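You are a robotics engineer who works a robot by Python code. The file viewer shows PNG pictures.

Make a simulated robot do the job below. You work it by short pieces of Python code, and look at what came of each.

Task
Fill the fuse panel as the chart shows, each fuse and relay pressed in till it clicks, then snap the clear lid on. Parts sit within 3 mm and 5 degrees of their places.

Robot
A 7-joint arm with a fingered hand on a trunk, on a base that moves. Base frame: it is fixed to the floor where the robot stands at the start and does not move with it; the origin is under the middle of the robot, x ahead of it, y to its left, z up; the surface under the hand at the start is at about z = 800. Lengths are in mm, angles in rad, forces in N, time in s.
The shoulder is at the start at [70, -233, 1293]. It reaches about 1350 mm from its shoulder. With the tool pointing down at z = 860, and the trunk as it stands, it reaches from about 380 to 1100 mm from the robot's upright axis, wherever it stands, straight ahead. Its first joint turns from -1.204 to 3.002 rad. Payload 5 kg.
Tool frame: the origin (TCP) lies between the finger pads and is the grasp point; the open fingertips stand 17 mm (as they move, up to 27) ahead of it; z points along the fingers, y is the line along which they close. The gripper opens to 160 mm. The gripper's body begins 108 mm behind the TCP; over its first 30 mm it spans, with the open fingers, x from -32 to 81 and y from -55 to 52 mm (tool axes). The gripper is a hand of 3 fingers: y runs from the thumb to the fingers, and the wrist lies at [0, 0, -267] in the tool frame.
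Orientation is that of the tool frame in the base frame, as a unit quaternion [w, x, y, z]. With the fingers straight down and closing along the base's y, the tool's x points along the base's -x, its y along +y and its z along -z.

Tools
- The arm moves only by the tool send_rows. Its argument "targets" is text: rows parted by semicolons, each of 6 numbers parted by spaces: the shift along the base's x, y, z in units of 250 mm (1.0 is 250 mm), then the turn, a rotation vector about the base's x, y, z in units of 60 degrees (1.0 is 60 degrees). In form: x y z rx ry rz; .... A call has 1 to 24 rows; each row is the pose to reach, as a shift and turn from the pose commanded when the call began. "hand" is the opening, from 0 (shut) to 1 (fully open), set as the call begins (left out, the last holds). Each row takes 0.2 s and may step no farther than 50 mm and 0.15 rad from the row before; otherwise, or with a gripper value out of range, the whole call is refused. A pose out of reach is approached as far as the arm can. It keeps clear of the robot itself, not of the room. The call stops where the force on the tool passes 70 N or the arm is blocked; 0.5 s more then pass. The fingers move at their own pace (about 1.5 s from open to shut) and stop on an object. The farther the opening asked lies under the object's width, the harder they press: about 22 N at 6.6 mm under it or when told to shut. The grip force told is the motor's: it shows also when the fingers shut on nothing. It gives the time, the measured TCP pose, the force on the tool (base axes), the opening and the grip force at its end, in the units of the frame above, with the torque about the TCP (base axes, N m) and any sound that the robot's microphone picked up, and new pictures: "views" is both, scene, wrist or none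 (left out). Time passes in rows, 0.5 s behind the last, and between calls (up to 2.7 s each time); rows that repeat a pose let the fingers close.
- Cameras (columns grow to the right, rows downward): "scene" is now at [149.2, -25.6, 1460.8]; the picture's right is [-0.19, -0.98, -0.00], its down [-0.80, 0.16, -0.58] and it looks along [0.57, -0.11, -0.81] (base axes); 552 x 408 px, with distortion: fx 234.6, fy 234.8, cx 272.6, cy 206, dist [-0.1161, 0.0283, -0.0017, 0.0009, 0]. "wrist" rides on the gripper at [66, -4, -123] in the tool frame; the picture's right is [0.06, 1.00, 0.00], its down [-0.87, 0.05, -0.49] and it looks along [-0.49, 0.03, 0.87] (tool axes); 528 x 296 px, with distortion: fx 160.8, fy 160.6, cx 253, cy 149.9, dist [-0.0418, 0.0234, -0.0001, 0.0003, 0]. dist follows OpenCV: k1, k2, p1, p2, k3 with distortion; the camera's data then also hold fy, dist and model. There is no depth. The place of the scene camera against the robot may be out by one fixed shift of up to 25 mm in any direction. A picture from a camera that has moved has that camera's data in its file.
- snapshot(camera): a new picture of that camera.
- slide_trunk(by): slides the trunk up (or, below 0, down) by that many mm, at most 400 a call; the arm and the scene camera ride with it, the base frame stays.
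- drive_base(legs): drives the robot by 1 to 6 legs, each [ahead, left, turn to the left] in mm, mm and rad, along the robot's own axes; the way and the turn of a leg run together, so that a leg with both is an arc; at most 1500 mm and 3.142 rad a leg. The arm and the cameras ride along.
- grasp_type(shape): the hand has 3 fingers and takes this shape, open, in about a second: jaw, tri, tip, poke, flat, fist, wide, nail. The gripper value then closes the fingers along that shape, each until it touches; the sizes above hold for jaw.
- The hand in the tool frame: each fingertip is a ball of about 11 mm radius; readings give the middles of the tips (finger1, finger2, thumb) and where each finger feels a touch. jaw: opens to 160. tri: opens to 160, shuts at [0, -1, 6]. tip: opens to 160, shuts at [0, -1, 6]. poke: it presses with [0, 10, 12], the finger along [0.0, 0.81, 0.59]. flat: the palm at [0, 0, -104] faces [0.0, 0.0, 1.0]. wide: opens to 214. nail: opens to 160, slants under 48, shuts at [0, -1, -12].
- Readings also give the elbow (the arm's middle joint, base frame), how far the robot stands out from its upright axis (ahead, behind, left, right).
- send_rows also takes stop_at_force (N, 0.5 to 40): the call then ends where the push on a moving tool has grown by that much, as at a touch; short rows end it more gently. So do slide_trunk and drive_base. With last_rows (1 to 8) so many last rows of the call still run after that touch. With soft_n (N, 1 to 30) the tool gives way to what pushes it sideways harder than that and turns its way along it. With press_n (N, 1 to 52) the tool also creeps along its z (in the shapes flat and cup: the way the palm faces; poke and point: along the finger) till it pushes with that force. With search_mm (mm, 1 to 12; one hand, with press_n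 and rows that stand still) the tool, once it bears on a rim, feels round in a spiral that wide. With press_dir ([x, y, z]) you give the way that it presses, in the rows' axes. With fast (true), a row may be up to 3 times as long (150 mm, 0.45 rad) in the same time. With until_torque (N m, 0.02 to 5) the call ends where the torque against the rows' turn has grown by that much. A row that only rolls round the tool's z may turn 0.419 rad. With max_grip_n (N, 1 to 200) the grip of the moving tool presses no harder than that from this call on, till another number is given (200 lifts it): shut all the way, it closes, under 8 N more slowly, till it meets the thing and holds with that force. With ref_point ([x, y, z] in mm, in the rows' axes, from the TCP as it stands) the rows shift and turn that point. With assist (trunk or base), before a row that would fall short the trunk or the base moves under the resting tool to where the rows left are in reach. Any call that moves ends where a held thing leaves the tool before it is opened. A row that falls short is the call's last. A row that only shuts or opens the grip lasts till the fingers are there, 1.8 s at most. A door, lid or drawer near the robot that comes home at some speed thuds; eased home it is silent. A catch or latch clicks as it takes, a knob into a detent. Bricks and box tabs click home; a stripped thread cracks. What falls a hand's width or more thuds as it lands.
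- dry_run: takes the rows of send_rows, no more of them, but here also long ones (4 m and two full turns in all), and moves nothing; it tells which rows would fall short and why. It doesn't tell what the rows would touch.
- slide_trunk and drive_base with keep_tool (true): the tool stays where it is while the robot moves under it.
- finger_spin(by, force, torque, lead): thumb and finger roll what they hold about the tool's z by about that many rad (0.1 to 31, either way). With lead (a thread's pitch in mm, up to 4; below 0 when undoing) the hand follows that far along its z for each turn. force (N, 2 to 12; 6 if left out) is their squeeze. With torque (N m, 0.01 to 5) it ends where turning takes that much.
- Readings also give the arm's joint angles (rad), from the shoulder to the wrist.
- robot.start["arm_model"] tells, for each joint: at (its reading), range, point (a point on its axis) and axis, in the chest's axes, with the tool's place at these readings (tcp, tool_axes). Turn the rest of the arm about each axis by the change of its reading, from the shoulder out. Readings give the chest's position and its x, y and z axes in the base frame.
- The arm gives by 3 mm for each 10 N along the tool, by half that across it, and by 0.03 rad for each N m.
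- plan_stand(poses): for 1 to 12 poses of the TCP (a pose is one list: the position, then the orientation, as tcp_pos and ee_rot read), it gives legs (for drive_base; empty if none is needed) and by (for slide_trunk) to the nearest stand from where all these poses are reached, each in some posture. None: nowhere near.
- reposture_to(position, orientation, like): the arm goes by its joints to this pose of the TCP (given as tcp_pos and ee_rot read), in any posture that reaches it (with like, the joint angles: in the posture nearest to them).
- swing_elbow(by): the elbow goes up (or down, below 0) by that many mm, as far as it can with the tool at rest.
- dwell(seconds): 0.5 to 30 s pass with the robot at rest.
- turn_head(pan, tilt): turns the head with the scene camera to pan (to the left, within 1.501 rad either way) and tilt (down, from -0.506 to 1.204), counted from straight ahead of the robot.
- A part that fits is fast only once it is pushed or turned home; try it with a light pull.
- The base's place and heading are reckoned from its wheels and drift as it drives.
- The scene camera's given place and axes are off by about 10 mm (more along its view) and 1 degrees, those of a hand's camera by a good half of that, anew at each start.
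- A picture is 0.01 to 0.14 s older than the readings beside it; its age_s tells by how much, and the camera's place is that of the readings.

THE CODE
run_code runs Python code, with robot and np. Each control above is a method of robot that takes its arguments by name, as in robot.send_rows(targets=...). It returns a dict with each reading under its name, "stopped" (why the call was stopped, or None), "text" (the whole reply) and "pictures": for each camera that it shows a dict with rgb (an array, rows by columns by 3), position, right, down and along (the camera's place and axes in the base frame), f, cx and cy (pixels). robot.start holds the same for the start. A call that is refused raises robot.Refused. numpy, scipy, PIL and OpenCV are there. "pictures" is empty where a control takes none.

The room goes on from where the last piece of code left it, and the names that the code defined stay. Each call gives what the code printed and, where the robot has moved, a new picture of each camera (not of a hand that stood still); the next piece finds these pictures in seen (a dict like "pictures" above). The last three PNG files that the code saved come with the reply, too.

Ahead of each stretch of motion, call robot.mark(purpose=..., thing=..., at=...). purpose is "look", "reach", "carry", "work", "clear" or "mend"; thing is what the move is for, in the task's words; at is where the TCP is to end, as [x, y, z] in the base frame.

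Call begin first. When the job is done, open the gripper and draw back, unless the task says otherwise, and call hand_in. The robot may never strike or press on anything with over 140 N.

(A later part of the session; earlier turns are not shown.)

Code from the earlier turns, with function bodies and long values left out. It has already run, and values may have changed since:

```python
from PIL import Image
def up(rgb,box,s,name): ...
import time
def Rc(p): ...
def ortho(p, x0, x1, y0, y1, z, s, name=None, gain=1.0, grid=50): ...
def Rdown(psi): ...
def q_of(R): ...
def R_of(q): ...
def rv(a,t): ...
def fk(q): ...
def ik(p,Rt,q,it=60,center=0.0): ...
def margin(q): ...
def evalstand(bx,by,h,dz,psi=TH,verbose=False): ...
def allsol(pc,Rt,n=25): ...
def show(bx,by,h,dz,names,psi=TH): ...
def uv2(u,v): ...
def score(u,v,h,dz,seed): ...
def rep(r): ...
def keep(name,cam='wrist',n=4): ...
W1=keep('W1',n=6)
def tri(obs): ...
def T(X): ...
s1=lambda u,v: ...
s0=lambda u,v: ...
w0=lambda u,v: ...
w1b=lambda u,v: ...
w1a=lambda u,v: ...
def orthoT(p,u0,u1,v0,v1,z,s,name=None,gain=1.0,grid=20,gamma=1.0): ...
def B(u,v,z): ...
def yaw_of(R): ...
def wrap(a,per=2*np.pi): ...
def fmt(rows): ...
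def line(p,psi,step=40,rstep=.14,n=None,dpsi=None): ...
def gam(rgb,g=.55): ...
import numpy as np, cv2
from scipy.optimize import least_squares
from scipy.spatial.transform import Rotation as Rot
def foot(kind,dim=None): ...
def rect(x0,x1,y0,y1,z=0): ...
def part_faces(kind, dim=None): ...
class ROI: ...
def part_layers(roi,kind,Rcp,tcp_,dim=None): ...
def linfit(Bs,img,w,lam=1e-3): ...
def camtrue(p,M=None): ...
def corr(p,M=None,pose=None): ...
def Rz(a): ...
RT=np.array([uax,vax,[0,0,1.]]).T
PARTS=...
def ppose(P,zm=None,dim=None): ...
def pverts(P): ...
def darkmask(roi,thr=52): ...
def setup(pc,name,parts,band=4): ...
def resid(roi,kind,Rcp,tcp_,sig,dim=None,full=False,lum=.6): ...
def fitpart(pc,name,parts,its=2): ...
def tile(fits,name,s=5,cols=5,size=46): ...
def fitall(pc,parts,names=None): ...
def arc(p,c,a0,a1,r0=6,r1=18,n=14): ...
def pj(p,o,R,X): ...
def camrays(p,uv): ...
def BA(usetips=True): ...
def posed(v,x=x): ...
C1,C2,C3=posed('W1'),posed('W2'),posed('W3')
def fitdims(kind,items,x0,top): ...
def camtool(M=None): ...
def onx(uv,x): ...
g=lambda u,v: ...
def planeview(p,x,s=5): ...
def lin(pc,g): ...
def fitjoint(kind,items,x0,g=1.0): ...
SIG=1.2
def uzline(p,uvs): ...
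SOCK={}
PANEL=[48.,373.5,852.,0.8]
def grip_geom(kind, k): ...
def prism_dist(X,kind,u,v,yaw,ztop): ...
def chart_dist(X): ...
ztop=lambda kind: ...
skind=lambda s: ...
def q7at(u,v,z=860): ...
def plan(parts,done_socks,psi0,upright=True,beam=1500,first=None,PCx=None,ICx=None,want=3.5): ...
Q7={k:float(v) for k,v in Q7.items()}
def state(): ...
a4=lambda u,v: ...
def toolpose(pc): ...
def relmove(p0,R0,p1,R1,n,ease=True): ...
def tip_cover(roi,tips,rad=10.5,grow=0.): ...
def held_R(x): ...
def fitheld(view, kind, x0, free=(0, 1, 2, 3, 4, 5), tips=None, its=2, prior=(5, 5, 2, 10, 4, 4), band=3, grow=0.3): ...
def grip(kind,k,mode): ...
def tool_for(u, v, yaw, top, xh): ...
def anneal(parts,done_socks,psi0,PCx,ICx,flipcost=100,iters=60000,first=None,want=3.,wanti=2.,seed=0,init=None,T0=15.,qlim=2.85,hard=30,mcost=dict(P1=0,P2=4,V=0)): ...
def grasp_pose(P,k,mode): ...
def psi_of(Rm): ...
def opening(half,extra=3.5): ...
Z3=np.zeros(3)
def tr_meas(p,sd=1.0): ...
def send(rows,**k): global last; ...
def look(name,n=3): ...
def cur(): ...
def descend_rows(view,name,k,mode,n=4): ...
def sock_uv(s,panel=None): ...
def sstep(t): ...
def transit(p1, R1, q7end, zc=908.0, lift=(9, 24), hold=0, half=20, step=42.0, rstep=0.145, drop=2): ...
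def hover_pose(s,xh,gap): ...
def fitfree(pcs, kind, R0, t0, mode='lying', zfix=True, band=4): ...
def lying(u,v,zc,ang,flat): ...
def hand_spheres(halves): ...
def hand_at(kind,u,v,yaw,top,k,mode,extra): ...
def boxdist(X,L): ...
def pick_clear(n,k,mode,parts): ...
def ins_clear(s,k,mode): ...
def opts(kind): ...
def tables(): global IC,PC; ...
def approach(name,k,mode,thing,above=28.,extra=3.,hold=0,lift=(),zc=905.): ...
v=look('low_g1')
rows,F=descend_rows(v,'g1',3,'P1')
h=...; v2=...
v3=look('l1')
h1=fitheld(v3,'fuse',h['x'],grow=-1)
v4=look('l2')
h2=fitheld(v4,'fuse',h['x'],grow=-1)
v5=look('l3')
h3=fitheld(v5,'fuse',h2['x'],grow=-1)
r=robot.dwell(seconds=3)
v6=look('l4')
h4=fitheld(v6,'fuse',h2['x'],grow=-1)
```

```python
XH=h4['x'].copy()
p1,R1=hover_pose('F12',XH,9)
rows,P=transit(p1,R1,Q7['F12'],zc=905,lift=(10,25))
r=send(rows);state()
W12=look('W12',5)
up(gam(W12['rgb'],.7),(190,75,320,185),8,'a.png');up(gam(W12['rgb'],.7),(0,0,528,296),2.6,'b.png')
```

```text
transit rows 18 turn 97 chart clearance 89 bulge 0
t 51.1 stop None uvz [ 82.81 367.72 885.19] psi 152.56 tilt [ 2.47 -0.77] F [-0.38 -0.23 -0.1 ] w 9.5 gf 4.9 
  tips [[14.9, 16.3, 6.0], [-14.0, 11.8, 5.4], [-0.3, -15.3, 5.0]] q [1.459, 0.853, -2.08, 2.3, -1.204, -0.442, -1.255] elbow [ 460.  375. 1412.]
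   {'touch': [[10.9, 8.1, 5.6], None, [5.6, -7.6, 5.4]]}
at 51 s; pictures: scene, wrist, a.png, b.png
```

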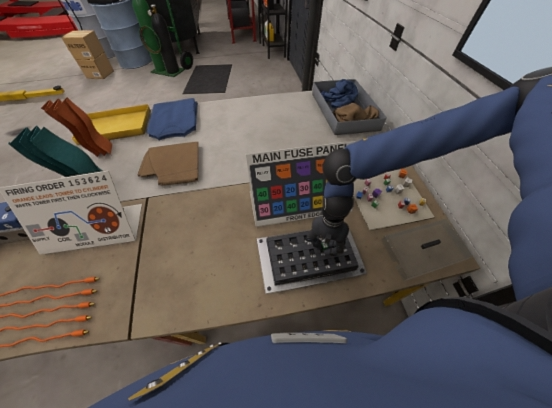

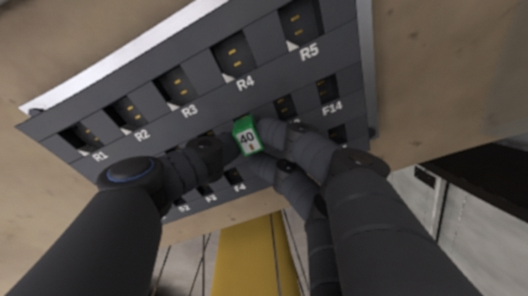

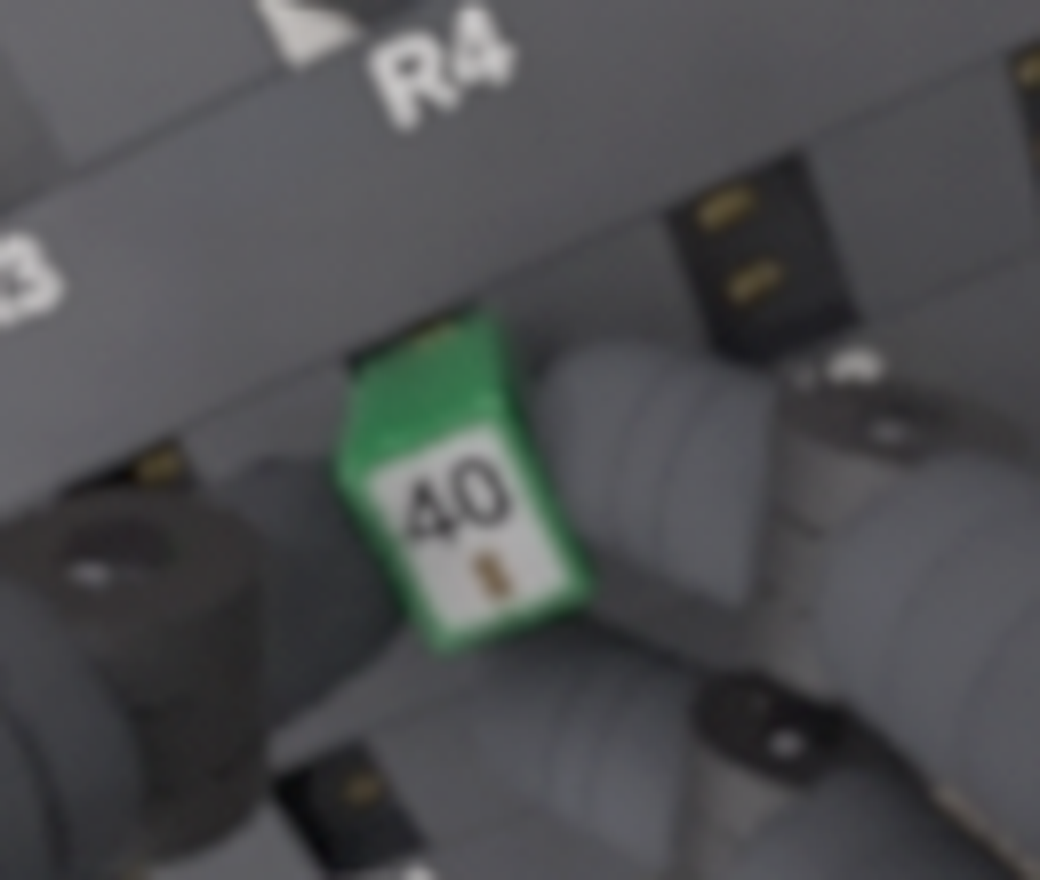

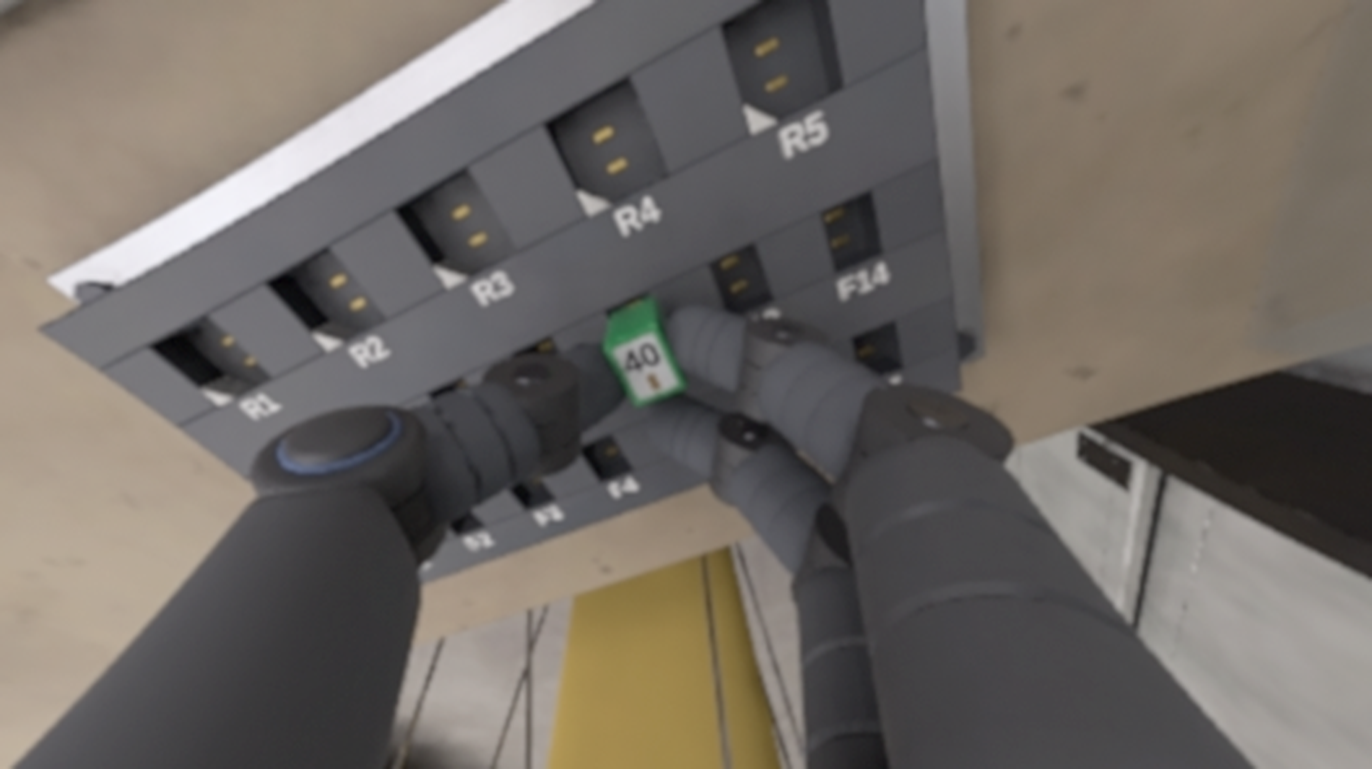

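```python
G=dict(pf=40.,pr=56.,vf=-49.5,vr=55.5,fw=17.,fl=22.5,rw=28.8,rl=28.8,rc=9.,depth=12.)
def sock_xy(s,G):
    i=int(s[1:])
    if s[0]=='R': return np.array([G['pr']*(i-3),G['vr']])
    return np.array([G['pf']*((i-1)%7-3),G['vf'] if i<8 else 0.])
def sock_foot(s,G):
    if s[0]=='F': w,l=G['fw']/2,G['fl']/2;return np.array([[-w,-l],[w,-l],[w,l],[-w,l]])
    w,l,c=G['rw']/2,G['rl']/2,G['rc'];return np.array([[-w+c,-l],[w,-l],[w,l],[-w,l],[-w,-l+c]])
FULL=ROI(W12,(0,0,528,296),1);FD=np.stack([FULL.nx,FULL.ny,np.ones_like(FULL.nx)],-1);FD/=np.linalg.norm(FD,axis=-1,keepdims=True)
def hand_mask(tips):
    o,R=camtool();m=np.zeros(FULL.nx.shape,bool)
    for i,t in enumerate(np.array(tips)):
        s=-1 if i==2 else 1;half=abs(t[1]);a=np.radians(np.interp(half,[10,20,40,92],[44,40,30,0]));dip=t+[0,s*25*np.sin(a),-25*np.cos(a)]
        pip=np.array([t[0],s*np.interp(half,[10,20,40,92],[55,60,68,75]),-54.]);base=np.array([t[0],s*36.,-112.])
        for a,b,r0,r1,n in ((t,dip,11.5,13,5),(dip,pip,15.5,19,7),(pip,base,20,19,8)):
            for u in np.linspace(0,1,n):
                c=(a+(b-a)*u-o)@R;r=r0+(r1-r0)*u;m|=(np.linalg.norm(np.cross(FD,c),axis=-1)<r)&(FD@c>0)
    return m
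def prism_mask(view,o,R,kind,Rp,tp,hmax=None):
    F,H=foot(kind);H=H if hmax is None else hmax;V=np.r_[np.c_[F,np.zeros(len(F))],np.c_[F,np.full(len(F),-H)]]@Rp.T+tp
    m=np.zeros(FULL.nx.shape,np.uint8);c=(V-o)@R
    if (c[:,2]>10).all() and (np.abs(c[:,:2]/c[:,2:]).max()<3): cv2.fillConvexPoly(m,cv2.convexHull(np.round(pj(view,o,R,V)).astype(np.int32)),1)
    return m>0
SEATED={}
def panel_frame(P=None):
    P=PANEL if P is None else P
    return RT@Rz(np.radians(P[3])),B(*P[:3])
def sock_layers(roi,s,G,o,R,sig):
    c=np.r_[sock_xy(s,G),0];F=sock_foot(s,G);n=len(F);cam=lambda X:(X+c-o)@R
    hole=roi.cover(cam(np.c_[F,np.zeros(n)]),False);w,l=F.max(0);D=G['depth']
    L=[hole]
    for i in range(n):
        a,b=F[i],F[(i+1)%n];m=roi.cover(cam(np.array([[*a,0],[*b,0],[*b,-D],[*a,-D]])))
        if m is not None: L.append(m*hole)
    for y in (-4.9,4.9): L.append(roi.cover(cam(rect(-3.2,3.2,y-.9,y+.9,-D+.5)),False)*hole)
    for y in (-l,l): L.append(roi.cover(cam(rect(-40,40,y-.35,y+.35)),False)*(1-hole))
    if s[0]=='R': L.append(roi.cover(cam(np.array([[-w,-l,0],[-w+G['rc'],-l,0],[-w,-l+G['rc'],0]])),False))
    return [roi.down(m,sig) for m in L]
def sock_rois(view,o,R,G,mask,socks,minpx=150):
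    out={}
    for s in socks:
        c=np.r_[sock_xy(s,G),0];F=sock_foot(s,G);w,l=F.max(0);Q=rect(-w-5,w+5,-l-(1.6),l+5)+c;cc=(Q-o)@R
        if (cc[:,2]<20).any() or np.abs(cc[:,:2]/cc[:,2:]).max()>2.2: continue
        uv=pj(view,o,R,Q);lo=np.maximum(uv.min(0)-4,0);hi=np.minimum(uv.max(0)+5,[528,296])
        if (hi-lo).min()<12: continue
        roi=ROI(view,(*lo,*hi));x0,y0,x1,y1=roi.box
        wt=(roi.down(roi.cover((Q-o)@R,False),.3)>.5)&~mask[y0:y1,x0:x1]
        if wt.sum()<minpx: continue
        roi.wt=wt.astype(float);Y,X=np.mgrid[-1:1:roi.h*1j,-1:1:roi.w*1j];roi.poly=[np.ones_like(X),X,Y];roi.img=roi.img.mean(2,keepdims=True);out[s]=roi
    return out
def sock_res(roi,s,G,o,R,full=False):
    L=sock_layers(roi,s,G,o,R,SIG);Bs=L+roi.poly+[L[0]*b for b in roi.poly[1:]]
    C,r=linfit(Bs,roi.img,roi.wt,1e-2)
    return (np.stack(Bs,-1)@C) if full else r.ravel()
def cam_in_panel(pc):
    Rp,tp=panel_frame();return Rp.T@(np.array(pc['position'])-tp),Rp.T@Rc(pc)
def occl(view,o,R,held=None):
    m=hand_mask(view['tips'])
    if held is not None:
        ot,Rt=camtool();m|=prism_mask(view,ot,Rt,held[0],held_R(held[1]),held[1][:3])
    for s,top in SEATED.items(): m|=prism_mask(view,o,R,skind(s),np.eye(3),np.r_[sock_xy(s,G),top],top)
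    return cv2.dilate(m.astype(np.uint8),cv2.getStructuringElement(cv2.MORPH_ELLIPSE,(7,7)))>0
def bump(o,R,d):
    # shift (mm) and turn (units of 0.005 rad) of the camera, about the point it looks at
    W=Rot.from_rotvec(np.array(d[3:6])*.005).as_matrix();p=o+R[:,2]*(o[2]/max(-R[2,2],.3));return p+W@(o-p)+d[:3],W@R
def fitpanel(views,keys=(),helds=None,its=2,psd=(2.5,2.5,2.5,.7,.7,.7),verbose=True):
    Gs=dict(G);cams=[cam_in_panel(v) for v in views];cams0=list(cams);tot=np.zeros(6*len(views));nk=len(keys)
    for it in range(its):
        RO=[sock_rois(v,*c,Gs,occl(v,*c,helds[i] if helds else None),[s for s in SOCK if s not in SEATED]) for i,(v,c) in enumerate(zip(views,cams))]
        def parts_(x,only=None):
            g_=dict(Gs);g_.update({k:Gs[k]+x[j] for j,k in enumerate(keys)});out=[]
            for i,ro in enumerate(RO):
                if only is not None and only!=i: out.append(None);continue
                d=x[nk+6*i:nk+6*i+6];o,R=bump(*cams[i],d)
                out.append(np.concatenate([sock_res(r_,s,g_,o,R) for s,r_ in ro.items()]+[(tot[6*i:6*i+6]+d)/psd*6]))
            return out
        def jac(x):
            f0=parts_(x);J=[]
            for j,e in enumerate(np.eye(len(x))):
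                f1=parts_(x+.1*e,None if j<nk else (j-nk)//6);J.append(np.concatenate([np.zeros_like(a) if b is None else (b-a)/.1 for a,b in zip(f0,f1)]))
            return np.array(J).T
        s=least_squares(lambda x:np.concatenate(parts_(x)),np.zeros(nk+6*len(views)),jac,loss='soft_l1',f_scale=3,max_nfev=10,xtol=1e-3,ftol=1e-4)
        for j,k in enumerate(keys): Gs[k]+=s.x[j]
        cams=[bump(*c,s.x[nk+6*i:nk+6*i+6]) for i,c in enumerate(cams)];tot+=s.x[nk:]
    sd=np.sqrt(np.diag(np.linalg.inv(s.jac.T@s.jac)))*6
    if verbose: print('panel fit rms',round(float(np.sqrt(np.mean(s.fun**2))),2),[list(r) for r in RO],'\n  moved',tot.reshape(-1,6),'sd',sd[nk:nk+6],{k:round(Gs[k],2) for k in keys})
    return cams,Gs,RO
def showpanel(view,cam,RO,Gs,name,held=None,s=2.6,box=(0,0,528,296)):
    im=cv2.resize(gam(view['rgb'],.7),None,fx=s,fy=s,interpolation=cv2.INTER_CUBIC);o,R=cam
    for k in SOCK:
        F=sock_foot(k,Gs);X=np.c_[F+sock_xy(k,Gs),np.zeros(len(F))];cc=(X-o)@R
        if (cc[:,2]<20).any() or np.abs(cc[:,:2]/cc[:,2:]).max()>2.2: continue
        cv2.polylines(im,[np.round(((pj(view,o,R,X)+.5)*s-.5)*16).astype(np.int32)],True,(0,255,0) if k in RO else (255,0,255),1,cv2.LINE_AA,4)
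    if held is not None:
        ot,Rt=camtool()
        for f in part_faces(held[0])[0]: cv2.polylines(im,[np.round(((pj(view,ot,Rt,f@held_R(held[1]).T+held[1][:3])+.5)*s-.5)*16).astype(np.int32)],True,(255,255,0),1,cv2.LINE_AA,4)
    Image.fromarray(im[int(box[1]*s):int(box[3]*s),int(box[0]*s):int(box[2]*s)]).save(name)
t0=time.time()
hh=fitheld(W12,'fuse',XH,grow=-1);print(hh['x'],hh['sd'],hh['rms']);tile(dict(a=hh),'c.png',8,1)
cams,Gs,RO=fitpanel([W12['est']],helds=[('fuse',hh['x'])],its=2)
cams,Gs,RO=fitpanel([W12['est'],C1],keys=('pf','pr','vf','vr','fw','fl','rw','rl','rc','depth'),helds=[('fuse',hh['x']),None],its=2)
print(time.time()-t0)
showpanel(W12,cams[0],RO[0],Gs,'a.png',('fuse',hh['x']),4,(40,0,380,220));showpanel(W1,cams[1],RO[1],Gs,'b.png',None,6,(215,0,445,115))
```

```text
[   8.82   -0.23   -3.07 -242.59    2.31   -0.93] [0.34 0.04 0.69 0.37 0.58 0.56] 5.162651573675958
panel fit rms 4.34 [['F3', 'F4', 'F12', 'F13', 'F7', 'F14', 'R1', 'R2', 'R3', 'R4', 'R5']] 
  moved [[ 3.1  -0.99  2.35  0.06  0.15  0.03]] sd [0.02 0.02 0.08 0.2  0.07 0.04] {}
panel fit rms 3.59 [['F3', 'F4', 'F12', 'F13', 'F7', 'F14', 'R1', 'R2', 'R3', 'R4', 'R5'], ['F1', 'F8', 'F2', 'F9', 'F3', 'F10', 'F4', 'F11', 'F5', 'F12', 'F6', 'F13', 'F7', 'F14', 'R1', 'R2', 'R3', 'R4', 'R5']] 
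  moved [[ 3.93  0.15  4.37 -0.58  0.28 -0.03]
 [ 2.51  1.07  9.59  0.93 -2.29  0.37]] sd [0.04 0.04 0.11 0.22 0.07 0.03] {'pf': np.float64(40.56), 'pr': np.float64(56.74), 'vf': np.float64(-49.6), 'vr': np.float64(56.87), 'fw': np.float64(17.28), 'fl': np.float64(22.39), 'rw': np.float64(28.9), 'rl': np.float64(28.47), 'rc': np.float64(8.24), 'depth': np.float64(12.42)}
98.96488809585571
at 51 s; pictures: c.png, a.png, b.png
```

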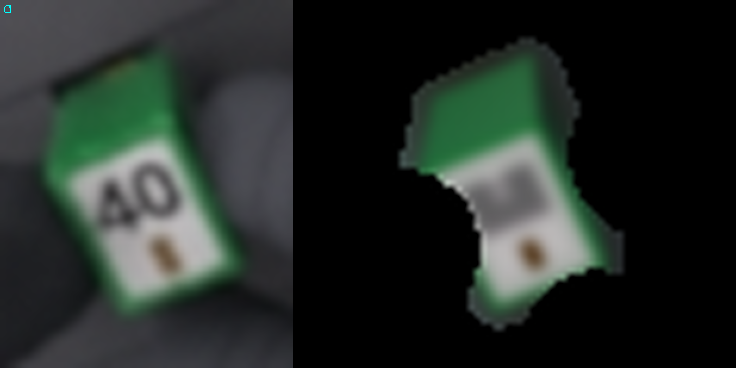

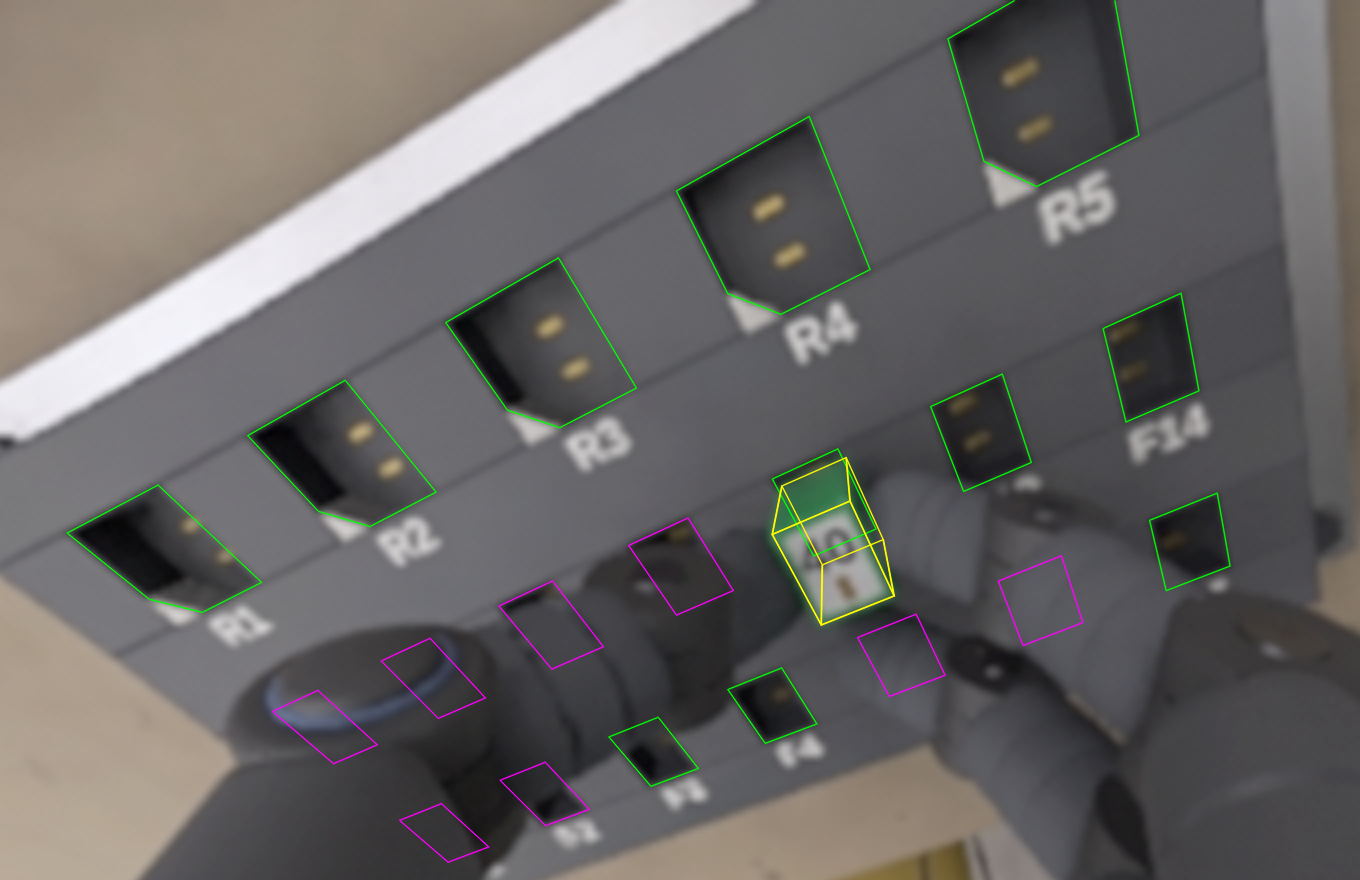

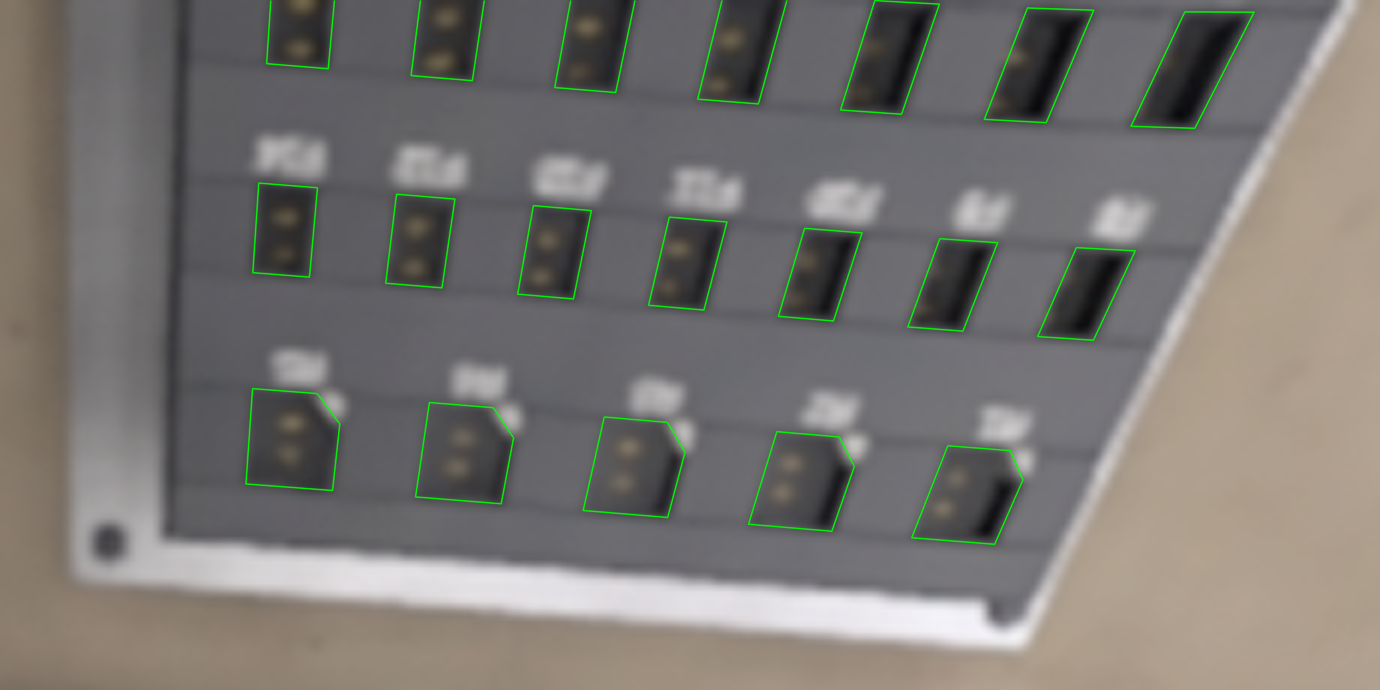

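```python
G.update(pf=40.,pr=56.,vf=-49.,vr=56.,fw=17.0,fl=22.1,rw=28.4,rl=28.2,rc=8.2,depth=12.2)
for s in SOCK: SOCK[s]=tuple(sock_xy(s,G))
def measure(view,s,xh,name=None,its=2,free=(0,1,2,3,4,5),prior=(5,5,.7,10,4,4)):
    kd=skind(s);hh=fitheld(view,kd,xh,grow=-1,free=free,prior=prior)
    cams,_,RO=fitpanel([view['est']],helds=[(kd,hh['x'])],its=its)
    o,R=cams[0];ot,Rt=camtool();Rtool=R@Rt.T;ptool=o-Rtool@ot
    Rp=Rtool@held_R(hh['x']);top=ptool+Rtool@hh['x'][:3];H=foot(kd)[1];bot=top-Rp[:,2]*H;c=np.r_[sock_xy(s,G),0]
    print('held',hh['x'],'rms',round(hh['rms'],1),'\n  bottom off socket',bot-c,'top',top-c,'turn',np.degrees(Rot.from_matrix(Rp).as_rotvec()))
    if name: showpanel(view,cams[0],RO[0],G,name,(kd,hh['x']),6,(150,50,350,200))
    # where the panel lies by this picture
    pw,Rw=toolpose(view['est']);Rpan=Rw@Rtool.T;Ppan=pw-Rpan@ptool
    print('  panel seen at',T(Ppan),np.degrees(Rot.from_matrix(RT.T@Rpan).as_rotvec()))
    return dict(xh=hh['x'],Rtool=Rtool,ptool=ptool,Rpan=Rpan,Ppan=Ppan,bot=bot-c,Rp=Rp,s=s,hh=hh)
def align(M,gap,bias=(0,0)):
    kd=skind(M['s']);Rt=held_R(M['xh']).T;top=np.r_[sock_xy(M['s'],G)+bias,gap+foot(kd)[1]]
    d=top-Rt@M['xh'][:3]-M['ptool'];w=Rot.from_matrix(Rt@M['Rtool'].T).as_rotvec()
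    return M['Rpan']@d,M['Rpan']@w
t0=time.time();M=measure(W12,'F12',hh['x'],'a.png');print(time.time()-t0)
d,w=align(M,2.5);print(RT.T@d,np.degrees(w))
r=send([(np.r_[d[:2]*.7,d[2]*.3],w*.7),(np.r_[d[:2],d[2]*.7],w),(d,w)]);state()
W13=look('W13',4);M=measure(W13,'F12',M['xh'],'b.png')
up(gam(W13['rgb'],.7),(200,85,300,175),10,'c.png')
```

```text
panel fit rms 3.87 [['F3', 'F4', 'F12', 'F13', 'F7', 'F14', 'R1', 'R2', 'R3', 'R4', 'R5']] 
  moved [[ 3.12 -0.6   2.35 -0.47  0.33 -0.02]] sd [0.02 0.01 0.07 0.18 0.07 0.03] {}
held [   8.83   -0.23   -3.1  -242.59    2.36   -0.96] rms 5.2 
  bottom off socket [ 2.71  0.92 11.01] top [ 2.9   1.15 38.51] turn [-0.49  0.4  -0.78]
  panel seen at [ 44.87 374.06 849.65] [ 0.14 -0.09  0.81]
13.753735780715942
[-2.74 -1.19 -8.61] [-0.07 -0.63  0.78]
t 51.9 stop None uvz [ 80.72 366.11 876.53] psi 153.36 tilt [ 2.96 -0.37] F [ 0.41  0.09 -0.7 ] w 9.5 gf 5.3 
  tips [[14.9, 16.3, 6.0], [-14.0, 11.8, 5.4], [-0.3, -15.3, 5.0]] q [1.443, 0.836, -2.086, 2.295, -1.206, -0.464, -1.255] elbow [ 451.  380. 1405.]
   {'touch': [[11.4, 8.4, 6.1], None, [5.5, -6.8, 4.8]]}
panel fit rms 4.16 [['F3', 'F4', 'F11', 'F12', 'F13', 'F7', 'F14', 'R1', 'R2', 'R3', 'R4', 'R5']] 
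  moved [[ 2.56 -1.47  2.14 -0.36  0.46 -0.1 ]] sd [0.02 0.01 0.06 0.16 0.06 0.03] {}
held [   8.82   -0.24   -3.07 -242.59    2.11   -1.12] rms 5.3 
  bottom off socket [-0.84 -1.5   2.39] top [-0.98 -1.32 29.89] turn [-0.38 -0.28  0.01]
  panel seen at [ 45.41 374.93 849.83] [ 0.11 -0.13  0.83]
at 52 s; pictures: scene, wrist, a.png, b.png, c.png
```

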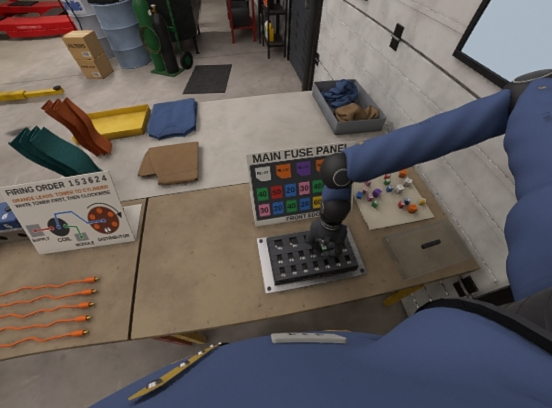

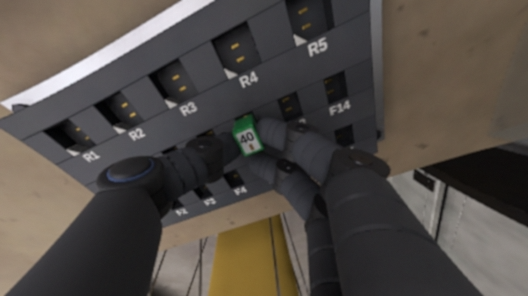

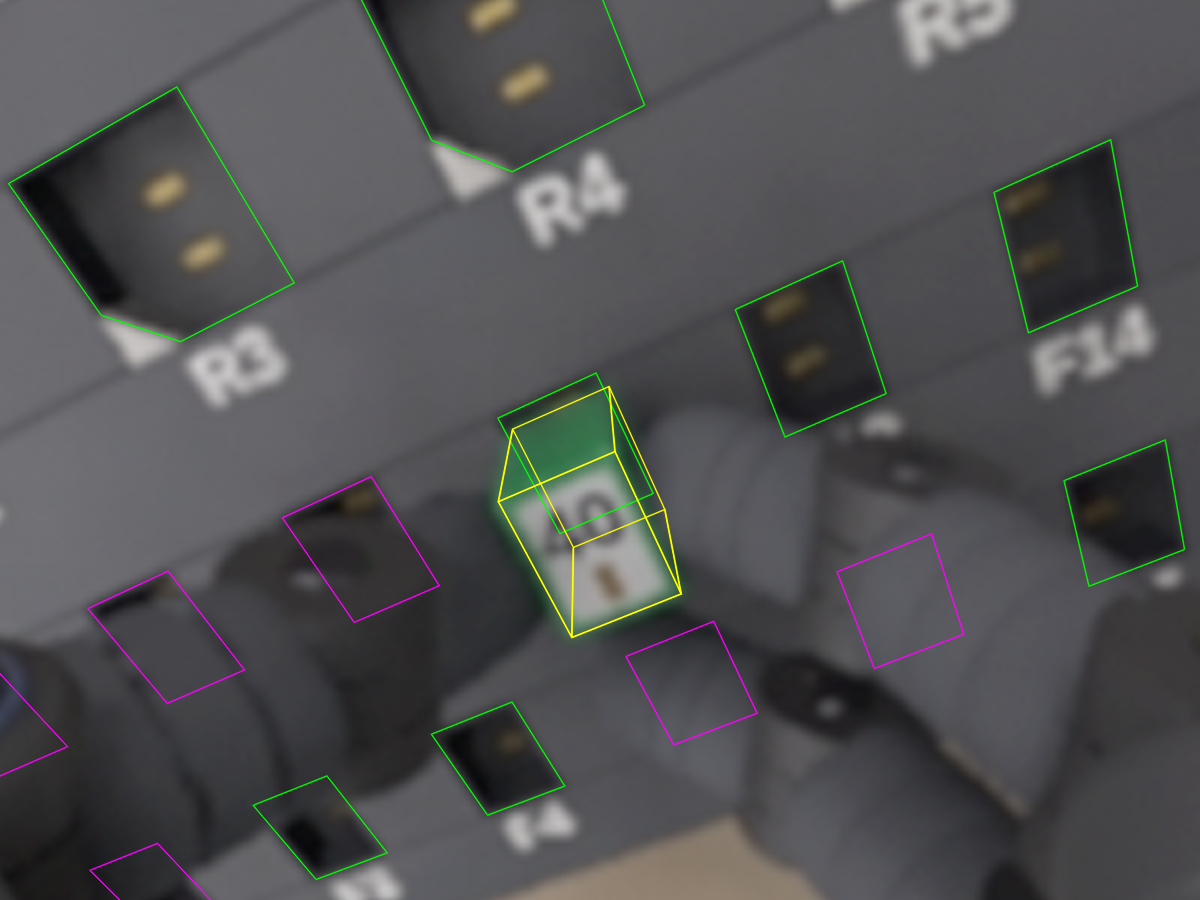

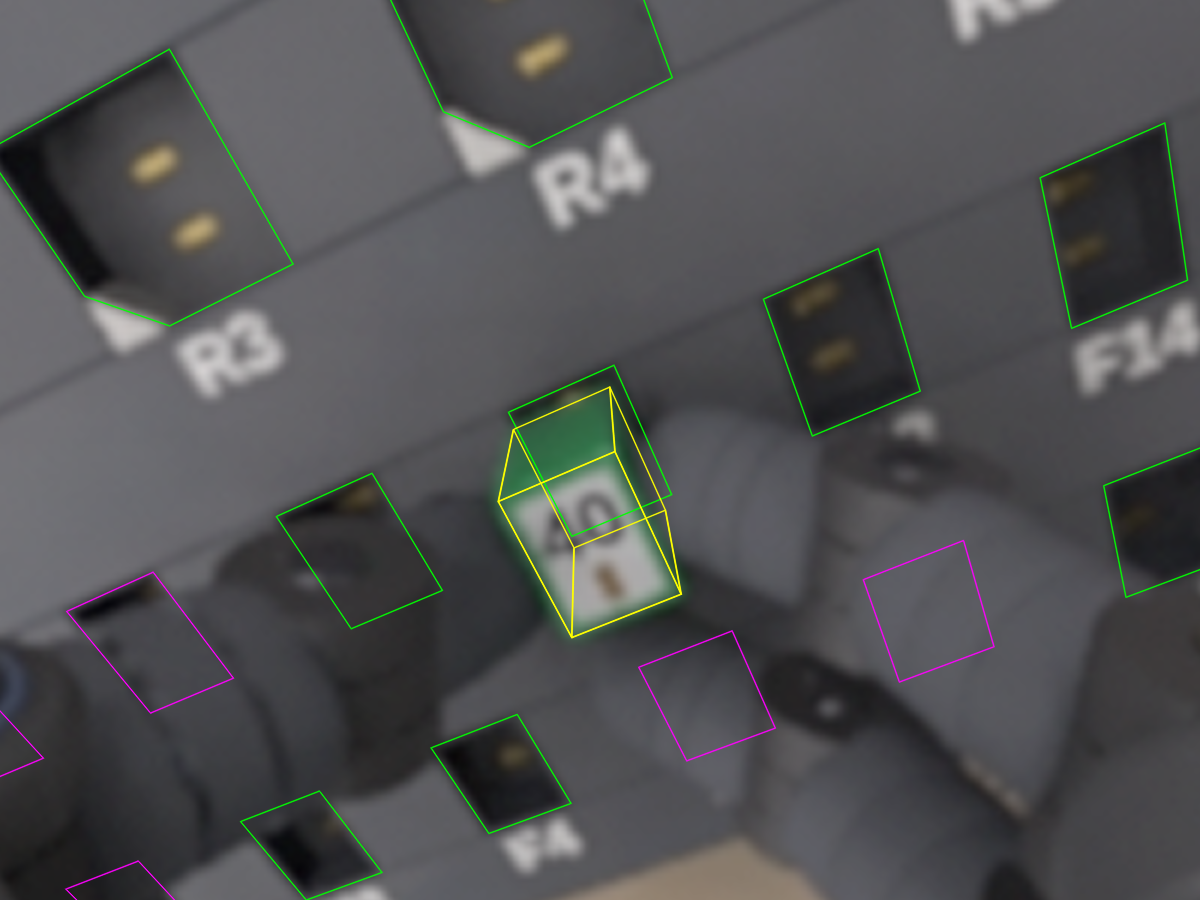

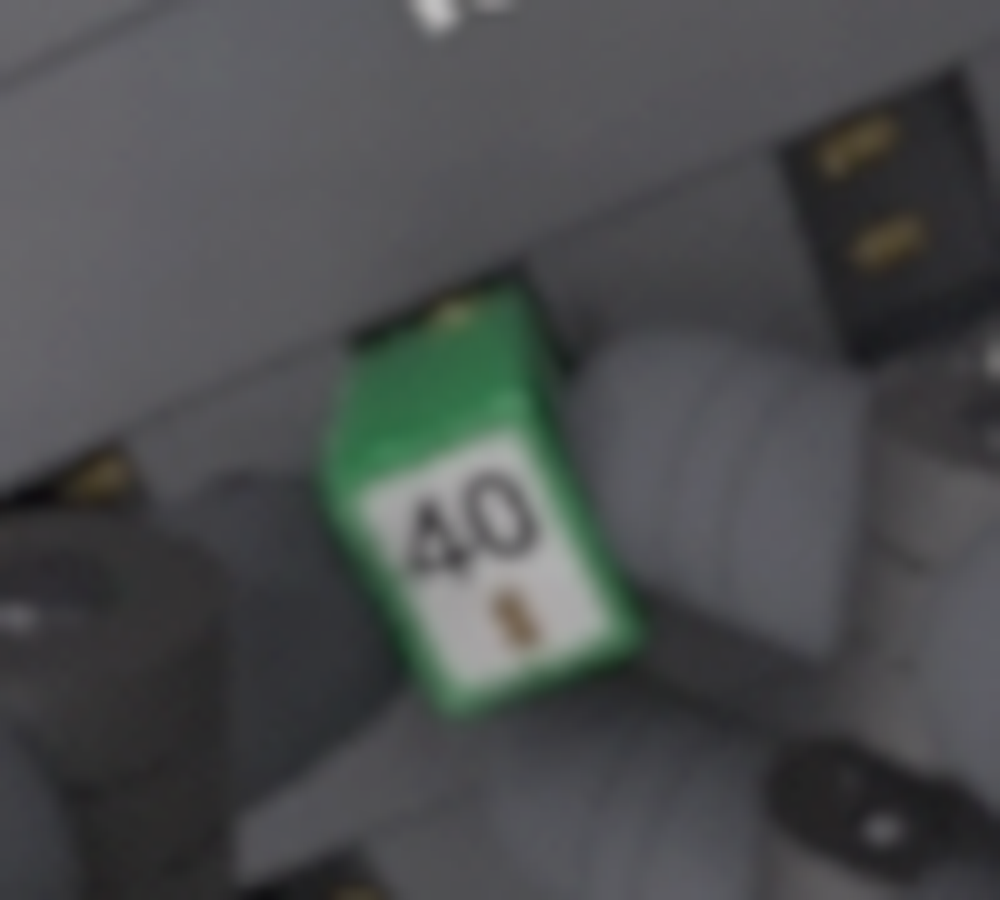

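```python
PANEL=[45.2,374.6,849.8,0.82]
d,w=align(M,1.2);print(RT.T@d,np.degrees(w))
r=send([(np.r_[d[:2],d[2]*.5],Z3),(d,Z3)]);state()
W14=look('W14',4);M=measure(W14,'F12',M['xh'],'b.png',its=1)
```

```text
[ 0.94  1.35 -1.22] [ 0.44 -0.16 -0.01]
t 52.6 stop None uvz [ 81.63 367.23 875.67] psi 153.36 tilt [ 2.86 -0.31] F [ 0.47 -0.19 -1.2 ] w 9.5 gf 5.2 
  tips [[14.9, 16.3, 6.0], [-14.0, 11.8, 5.4], [-0.3, -15.3, 5.0]] q [1.443, 0.84, -2.086, 2.292, -1.204, -0.464, -1.262] elbow [ 453.  379. 1407.]
   {'touch': [[11.0, 8.3, 6.4], None, [5.0, -7.0, 5.4]]}
panel fit rms 4.12 [['F3', 'F4', 'F12', 'F13', 'F7', 'F14', 'R1', 'R2', 'R3', 'R4', 'R5']] 
  moved [[ 0.59  0.31  0.52 -0.24  0.18 -0.04]] sd [0.02 0.01 0.06 0.16 0.06 0.03] {}
held [   8.79   -0.24   -3.02 -242.66    2.33   -1.57] rms 4.9 
  bottom off socket [ 0.67 -0.05  2.02] top [ 0.75  0.3  29.52] turn [-0.72  0.17 -0.05]
  panel seen at [ 44.61 374.28 849.27] [ 0.07 -0.05  0.83]
at 53 s; pictures: scene, wrist, b.png
```

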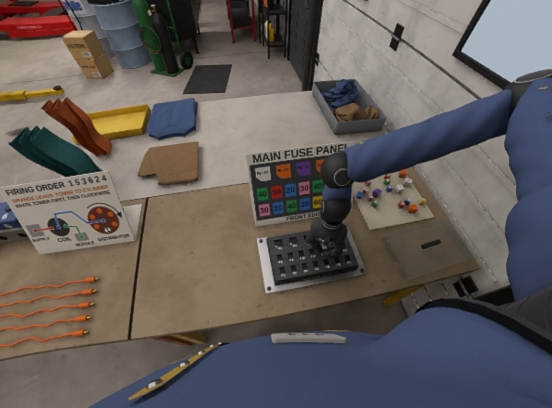

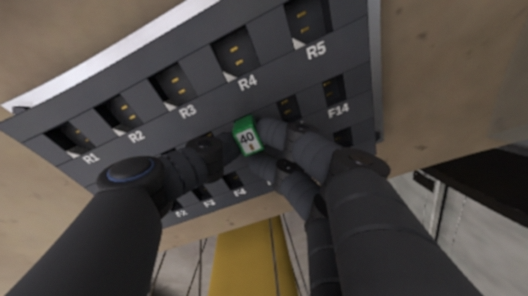

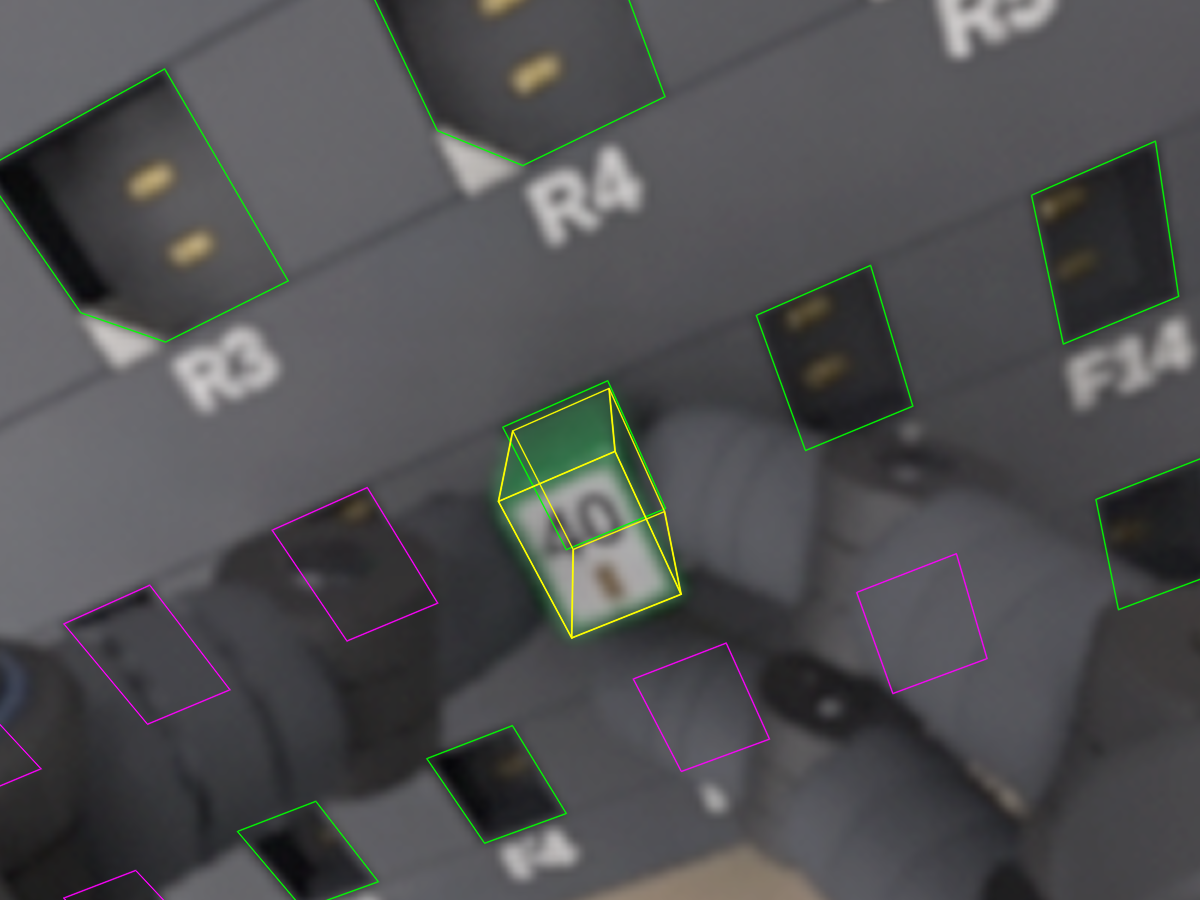

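```python
d,w=align(M,-5);print(RT.T@d)
dl=d[:2]*.75
r=send([(np.r_[dl,d[2]*s],Z3) for s in (.1,.3,.5,.75,1)],stop_at_force=2.5);state()
W15=look('W15',4);M=measure(W15,'F12',M['xh'],'b.png',its=1,free=(0,1,2,3,4))
up(gam(W15['rgb'],.7),(200,85,300,175),10,'c.png')
```

```text
[-0.72 -0.26 -7.13]
t 54.1 stop stopped in row 5: the force on the tool changed by as much as was asked; the commanded pose now lies on the row's line, as far along as the tool got uvz [ 80.85 366.75 872.  ] psi 153.36 tilt [ 2.96 -0.37] F [0.05 0.44 0.6 ] w 9.7 gf 5.3 
  tips [[14.9, 16.3, 6.0], [-14.0, 11.8, 5.4], [-0.3, -16.0, 4.1]] q [1.435, 0.833, -2.094, 2.281, -1.19, -0.473, -1.269] elbow [ 450.  380. 1405.]
   {'touch': [[10.3, 7.8, 5.4], None, [5.5, -7.0, 4.6]], 'stopped in row 5': "the force on the tool changed by as much as was asked; the commanded pose now lies on the row's line, as far along as the tool got"}
panel fit rms 4.07 [['F3', 'F4', 'F12', 'F13', 'F7', 'F14', 'R1', 'R2', 'R3', 'R4', 'R5']] 
  moved [[-0.13  0.58  0.23 -0.17  0.47 -0.06]] sd [0.02 0.01 0.05 0.15 0.06 0.03] {}
held [   8.59   -0.51   -3.   -242.29    1.59   -1.57] rms 5.1 
  bottom off socket [-0.42 -0.73 -1.92] top [-0.66 -0.24 25.58] turn [-1.02 -0.5   0.31]
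  panel seen at [ 45.34 374.01 849.51] [ 0.05 -0.13  0.84]
at 54 s; pictures: scene, wrist, b.png, c.png
```

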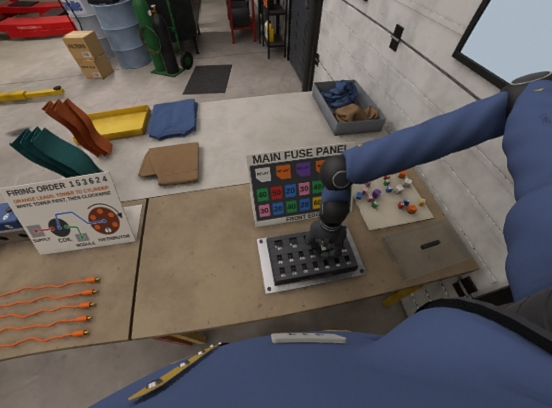

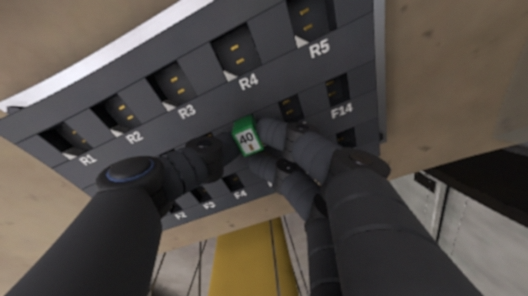

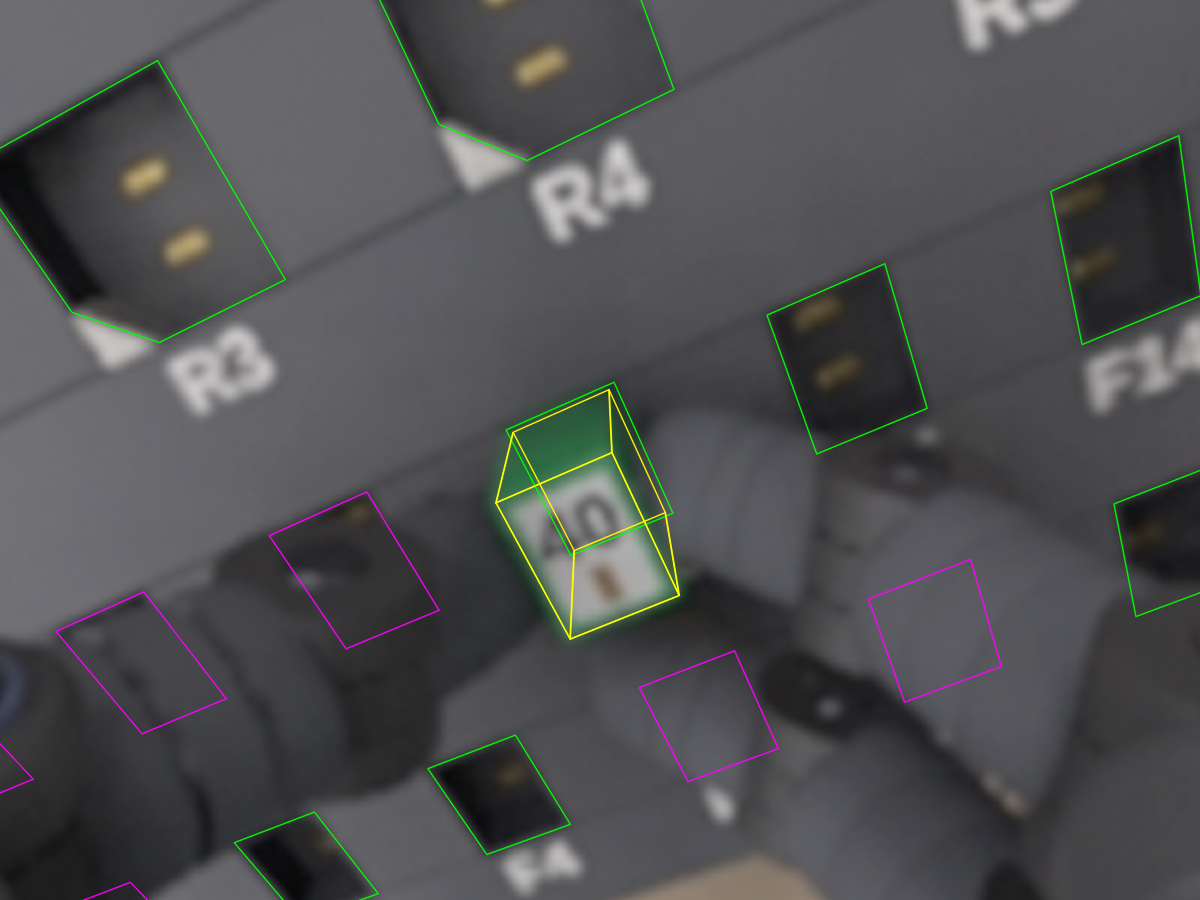

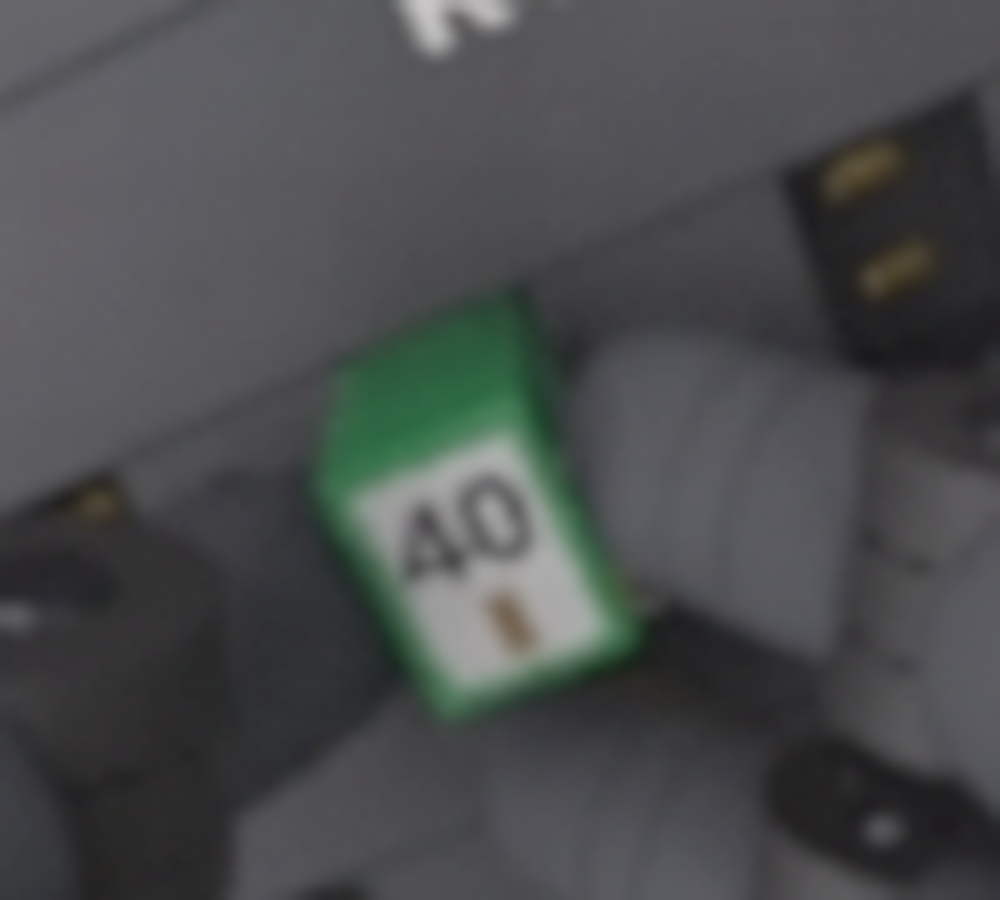

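```python
dl=RT@np.array([.35,.45,0])
r=send([(dl,Z3)]+[(dl+[0,0,-z],Z3) for z in (1,2,3,4)],stop_at_force=3);state()
W16=look('W16',4);M=measure(W16,'F12',M['xh'],'b.png',its=1,free=(0,1,2,3,4))
up(gam(W16['rgb'],.7),(200,85,300,175),10,'c.png')
```

```text
t 55.4 stop stopped in row 4: the force on the tool changed by as much as was asked; the commanded pose now lies on the row's line, as far along as the tool got uvz [ 80.33 367.43 872.2 ] psi 153.36 tilt [ 2.86 -0.31] F [-0.59  0.38 -0.5 ] w 8.2 gf 5.0 
  tips [[15.0, 15.6, 7.6], [-14.0, 11.8, 5.4], [-0.6, -14.9, 5.7]] q [1.435, 0.834, -2.093, 2.281, -1.19, -0.473, -1.271] elbow [ 450.  381. 1403.]
   {'touch': [[11.5, 9.4, 6.6], None, [4.7, -7.3, 4.6]], 'stopped in row 4': "the force on the tool changed by as much as was asked; the commanded pose now lies on the row's line, as far along as the tool got"}
panel fit rms 4.12 [['F3', 'F4', 'F13', 'F7', 'F14', 'R1', 'R2', 'R3', 'R4', 'R5']] 
  moved [[ 0.39  0.45  0.1  -0.3   0.49 -0.02]] sd [0.02 0.01 0.05 0.15 0.06 0.03] {}
held [   9.01    0.17   -2.93 -242.87    3.84   -1.57] rms 4.9 
  bottom off socket [-0.16  0.23 -2.04] top [ 0.57  0.24 25.45] turn [-0.01  1.51 -0.26]
  panel seen at [ 44.82 374.14 849.64] [ 0.09 -0.14  0.83]
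at 55 s; pictures: scene, wrist, b.png, c.png
```

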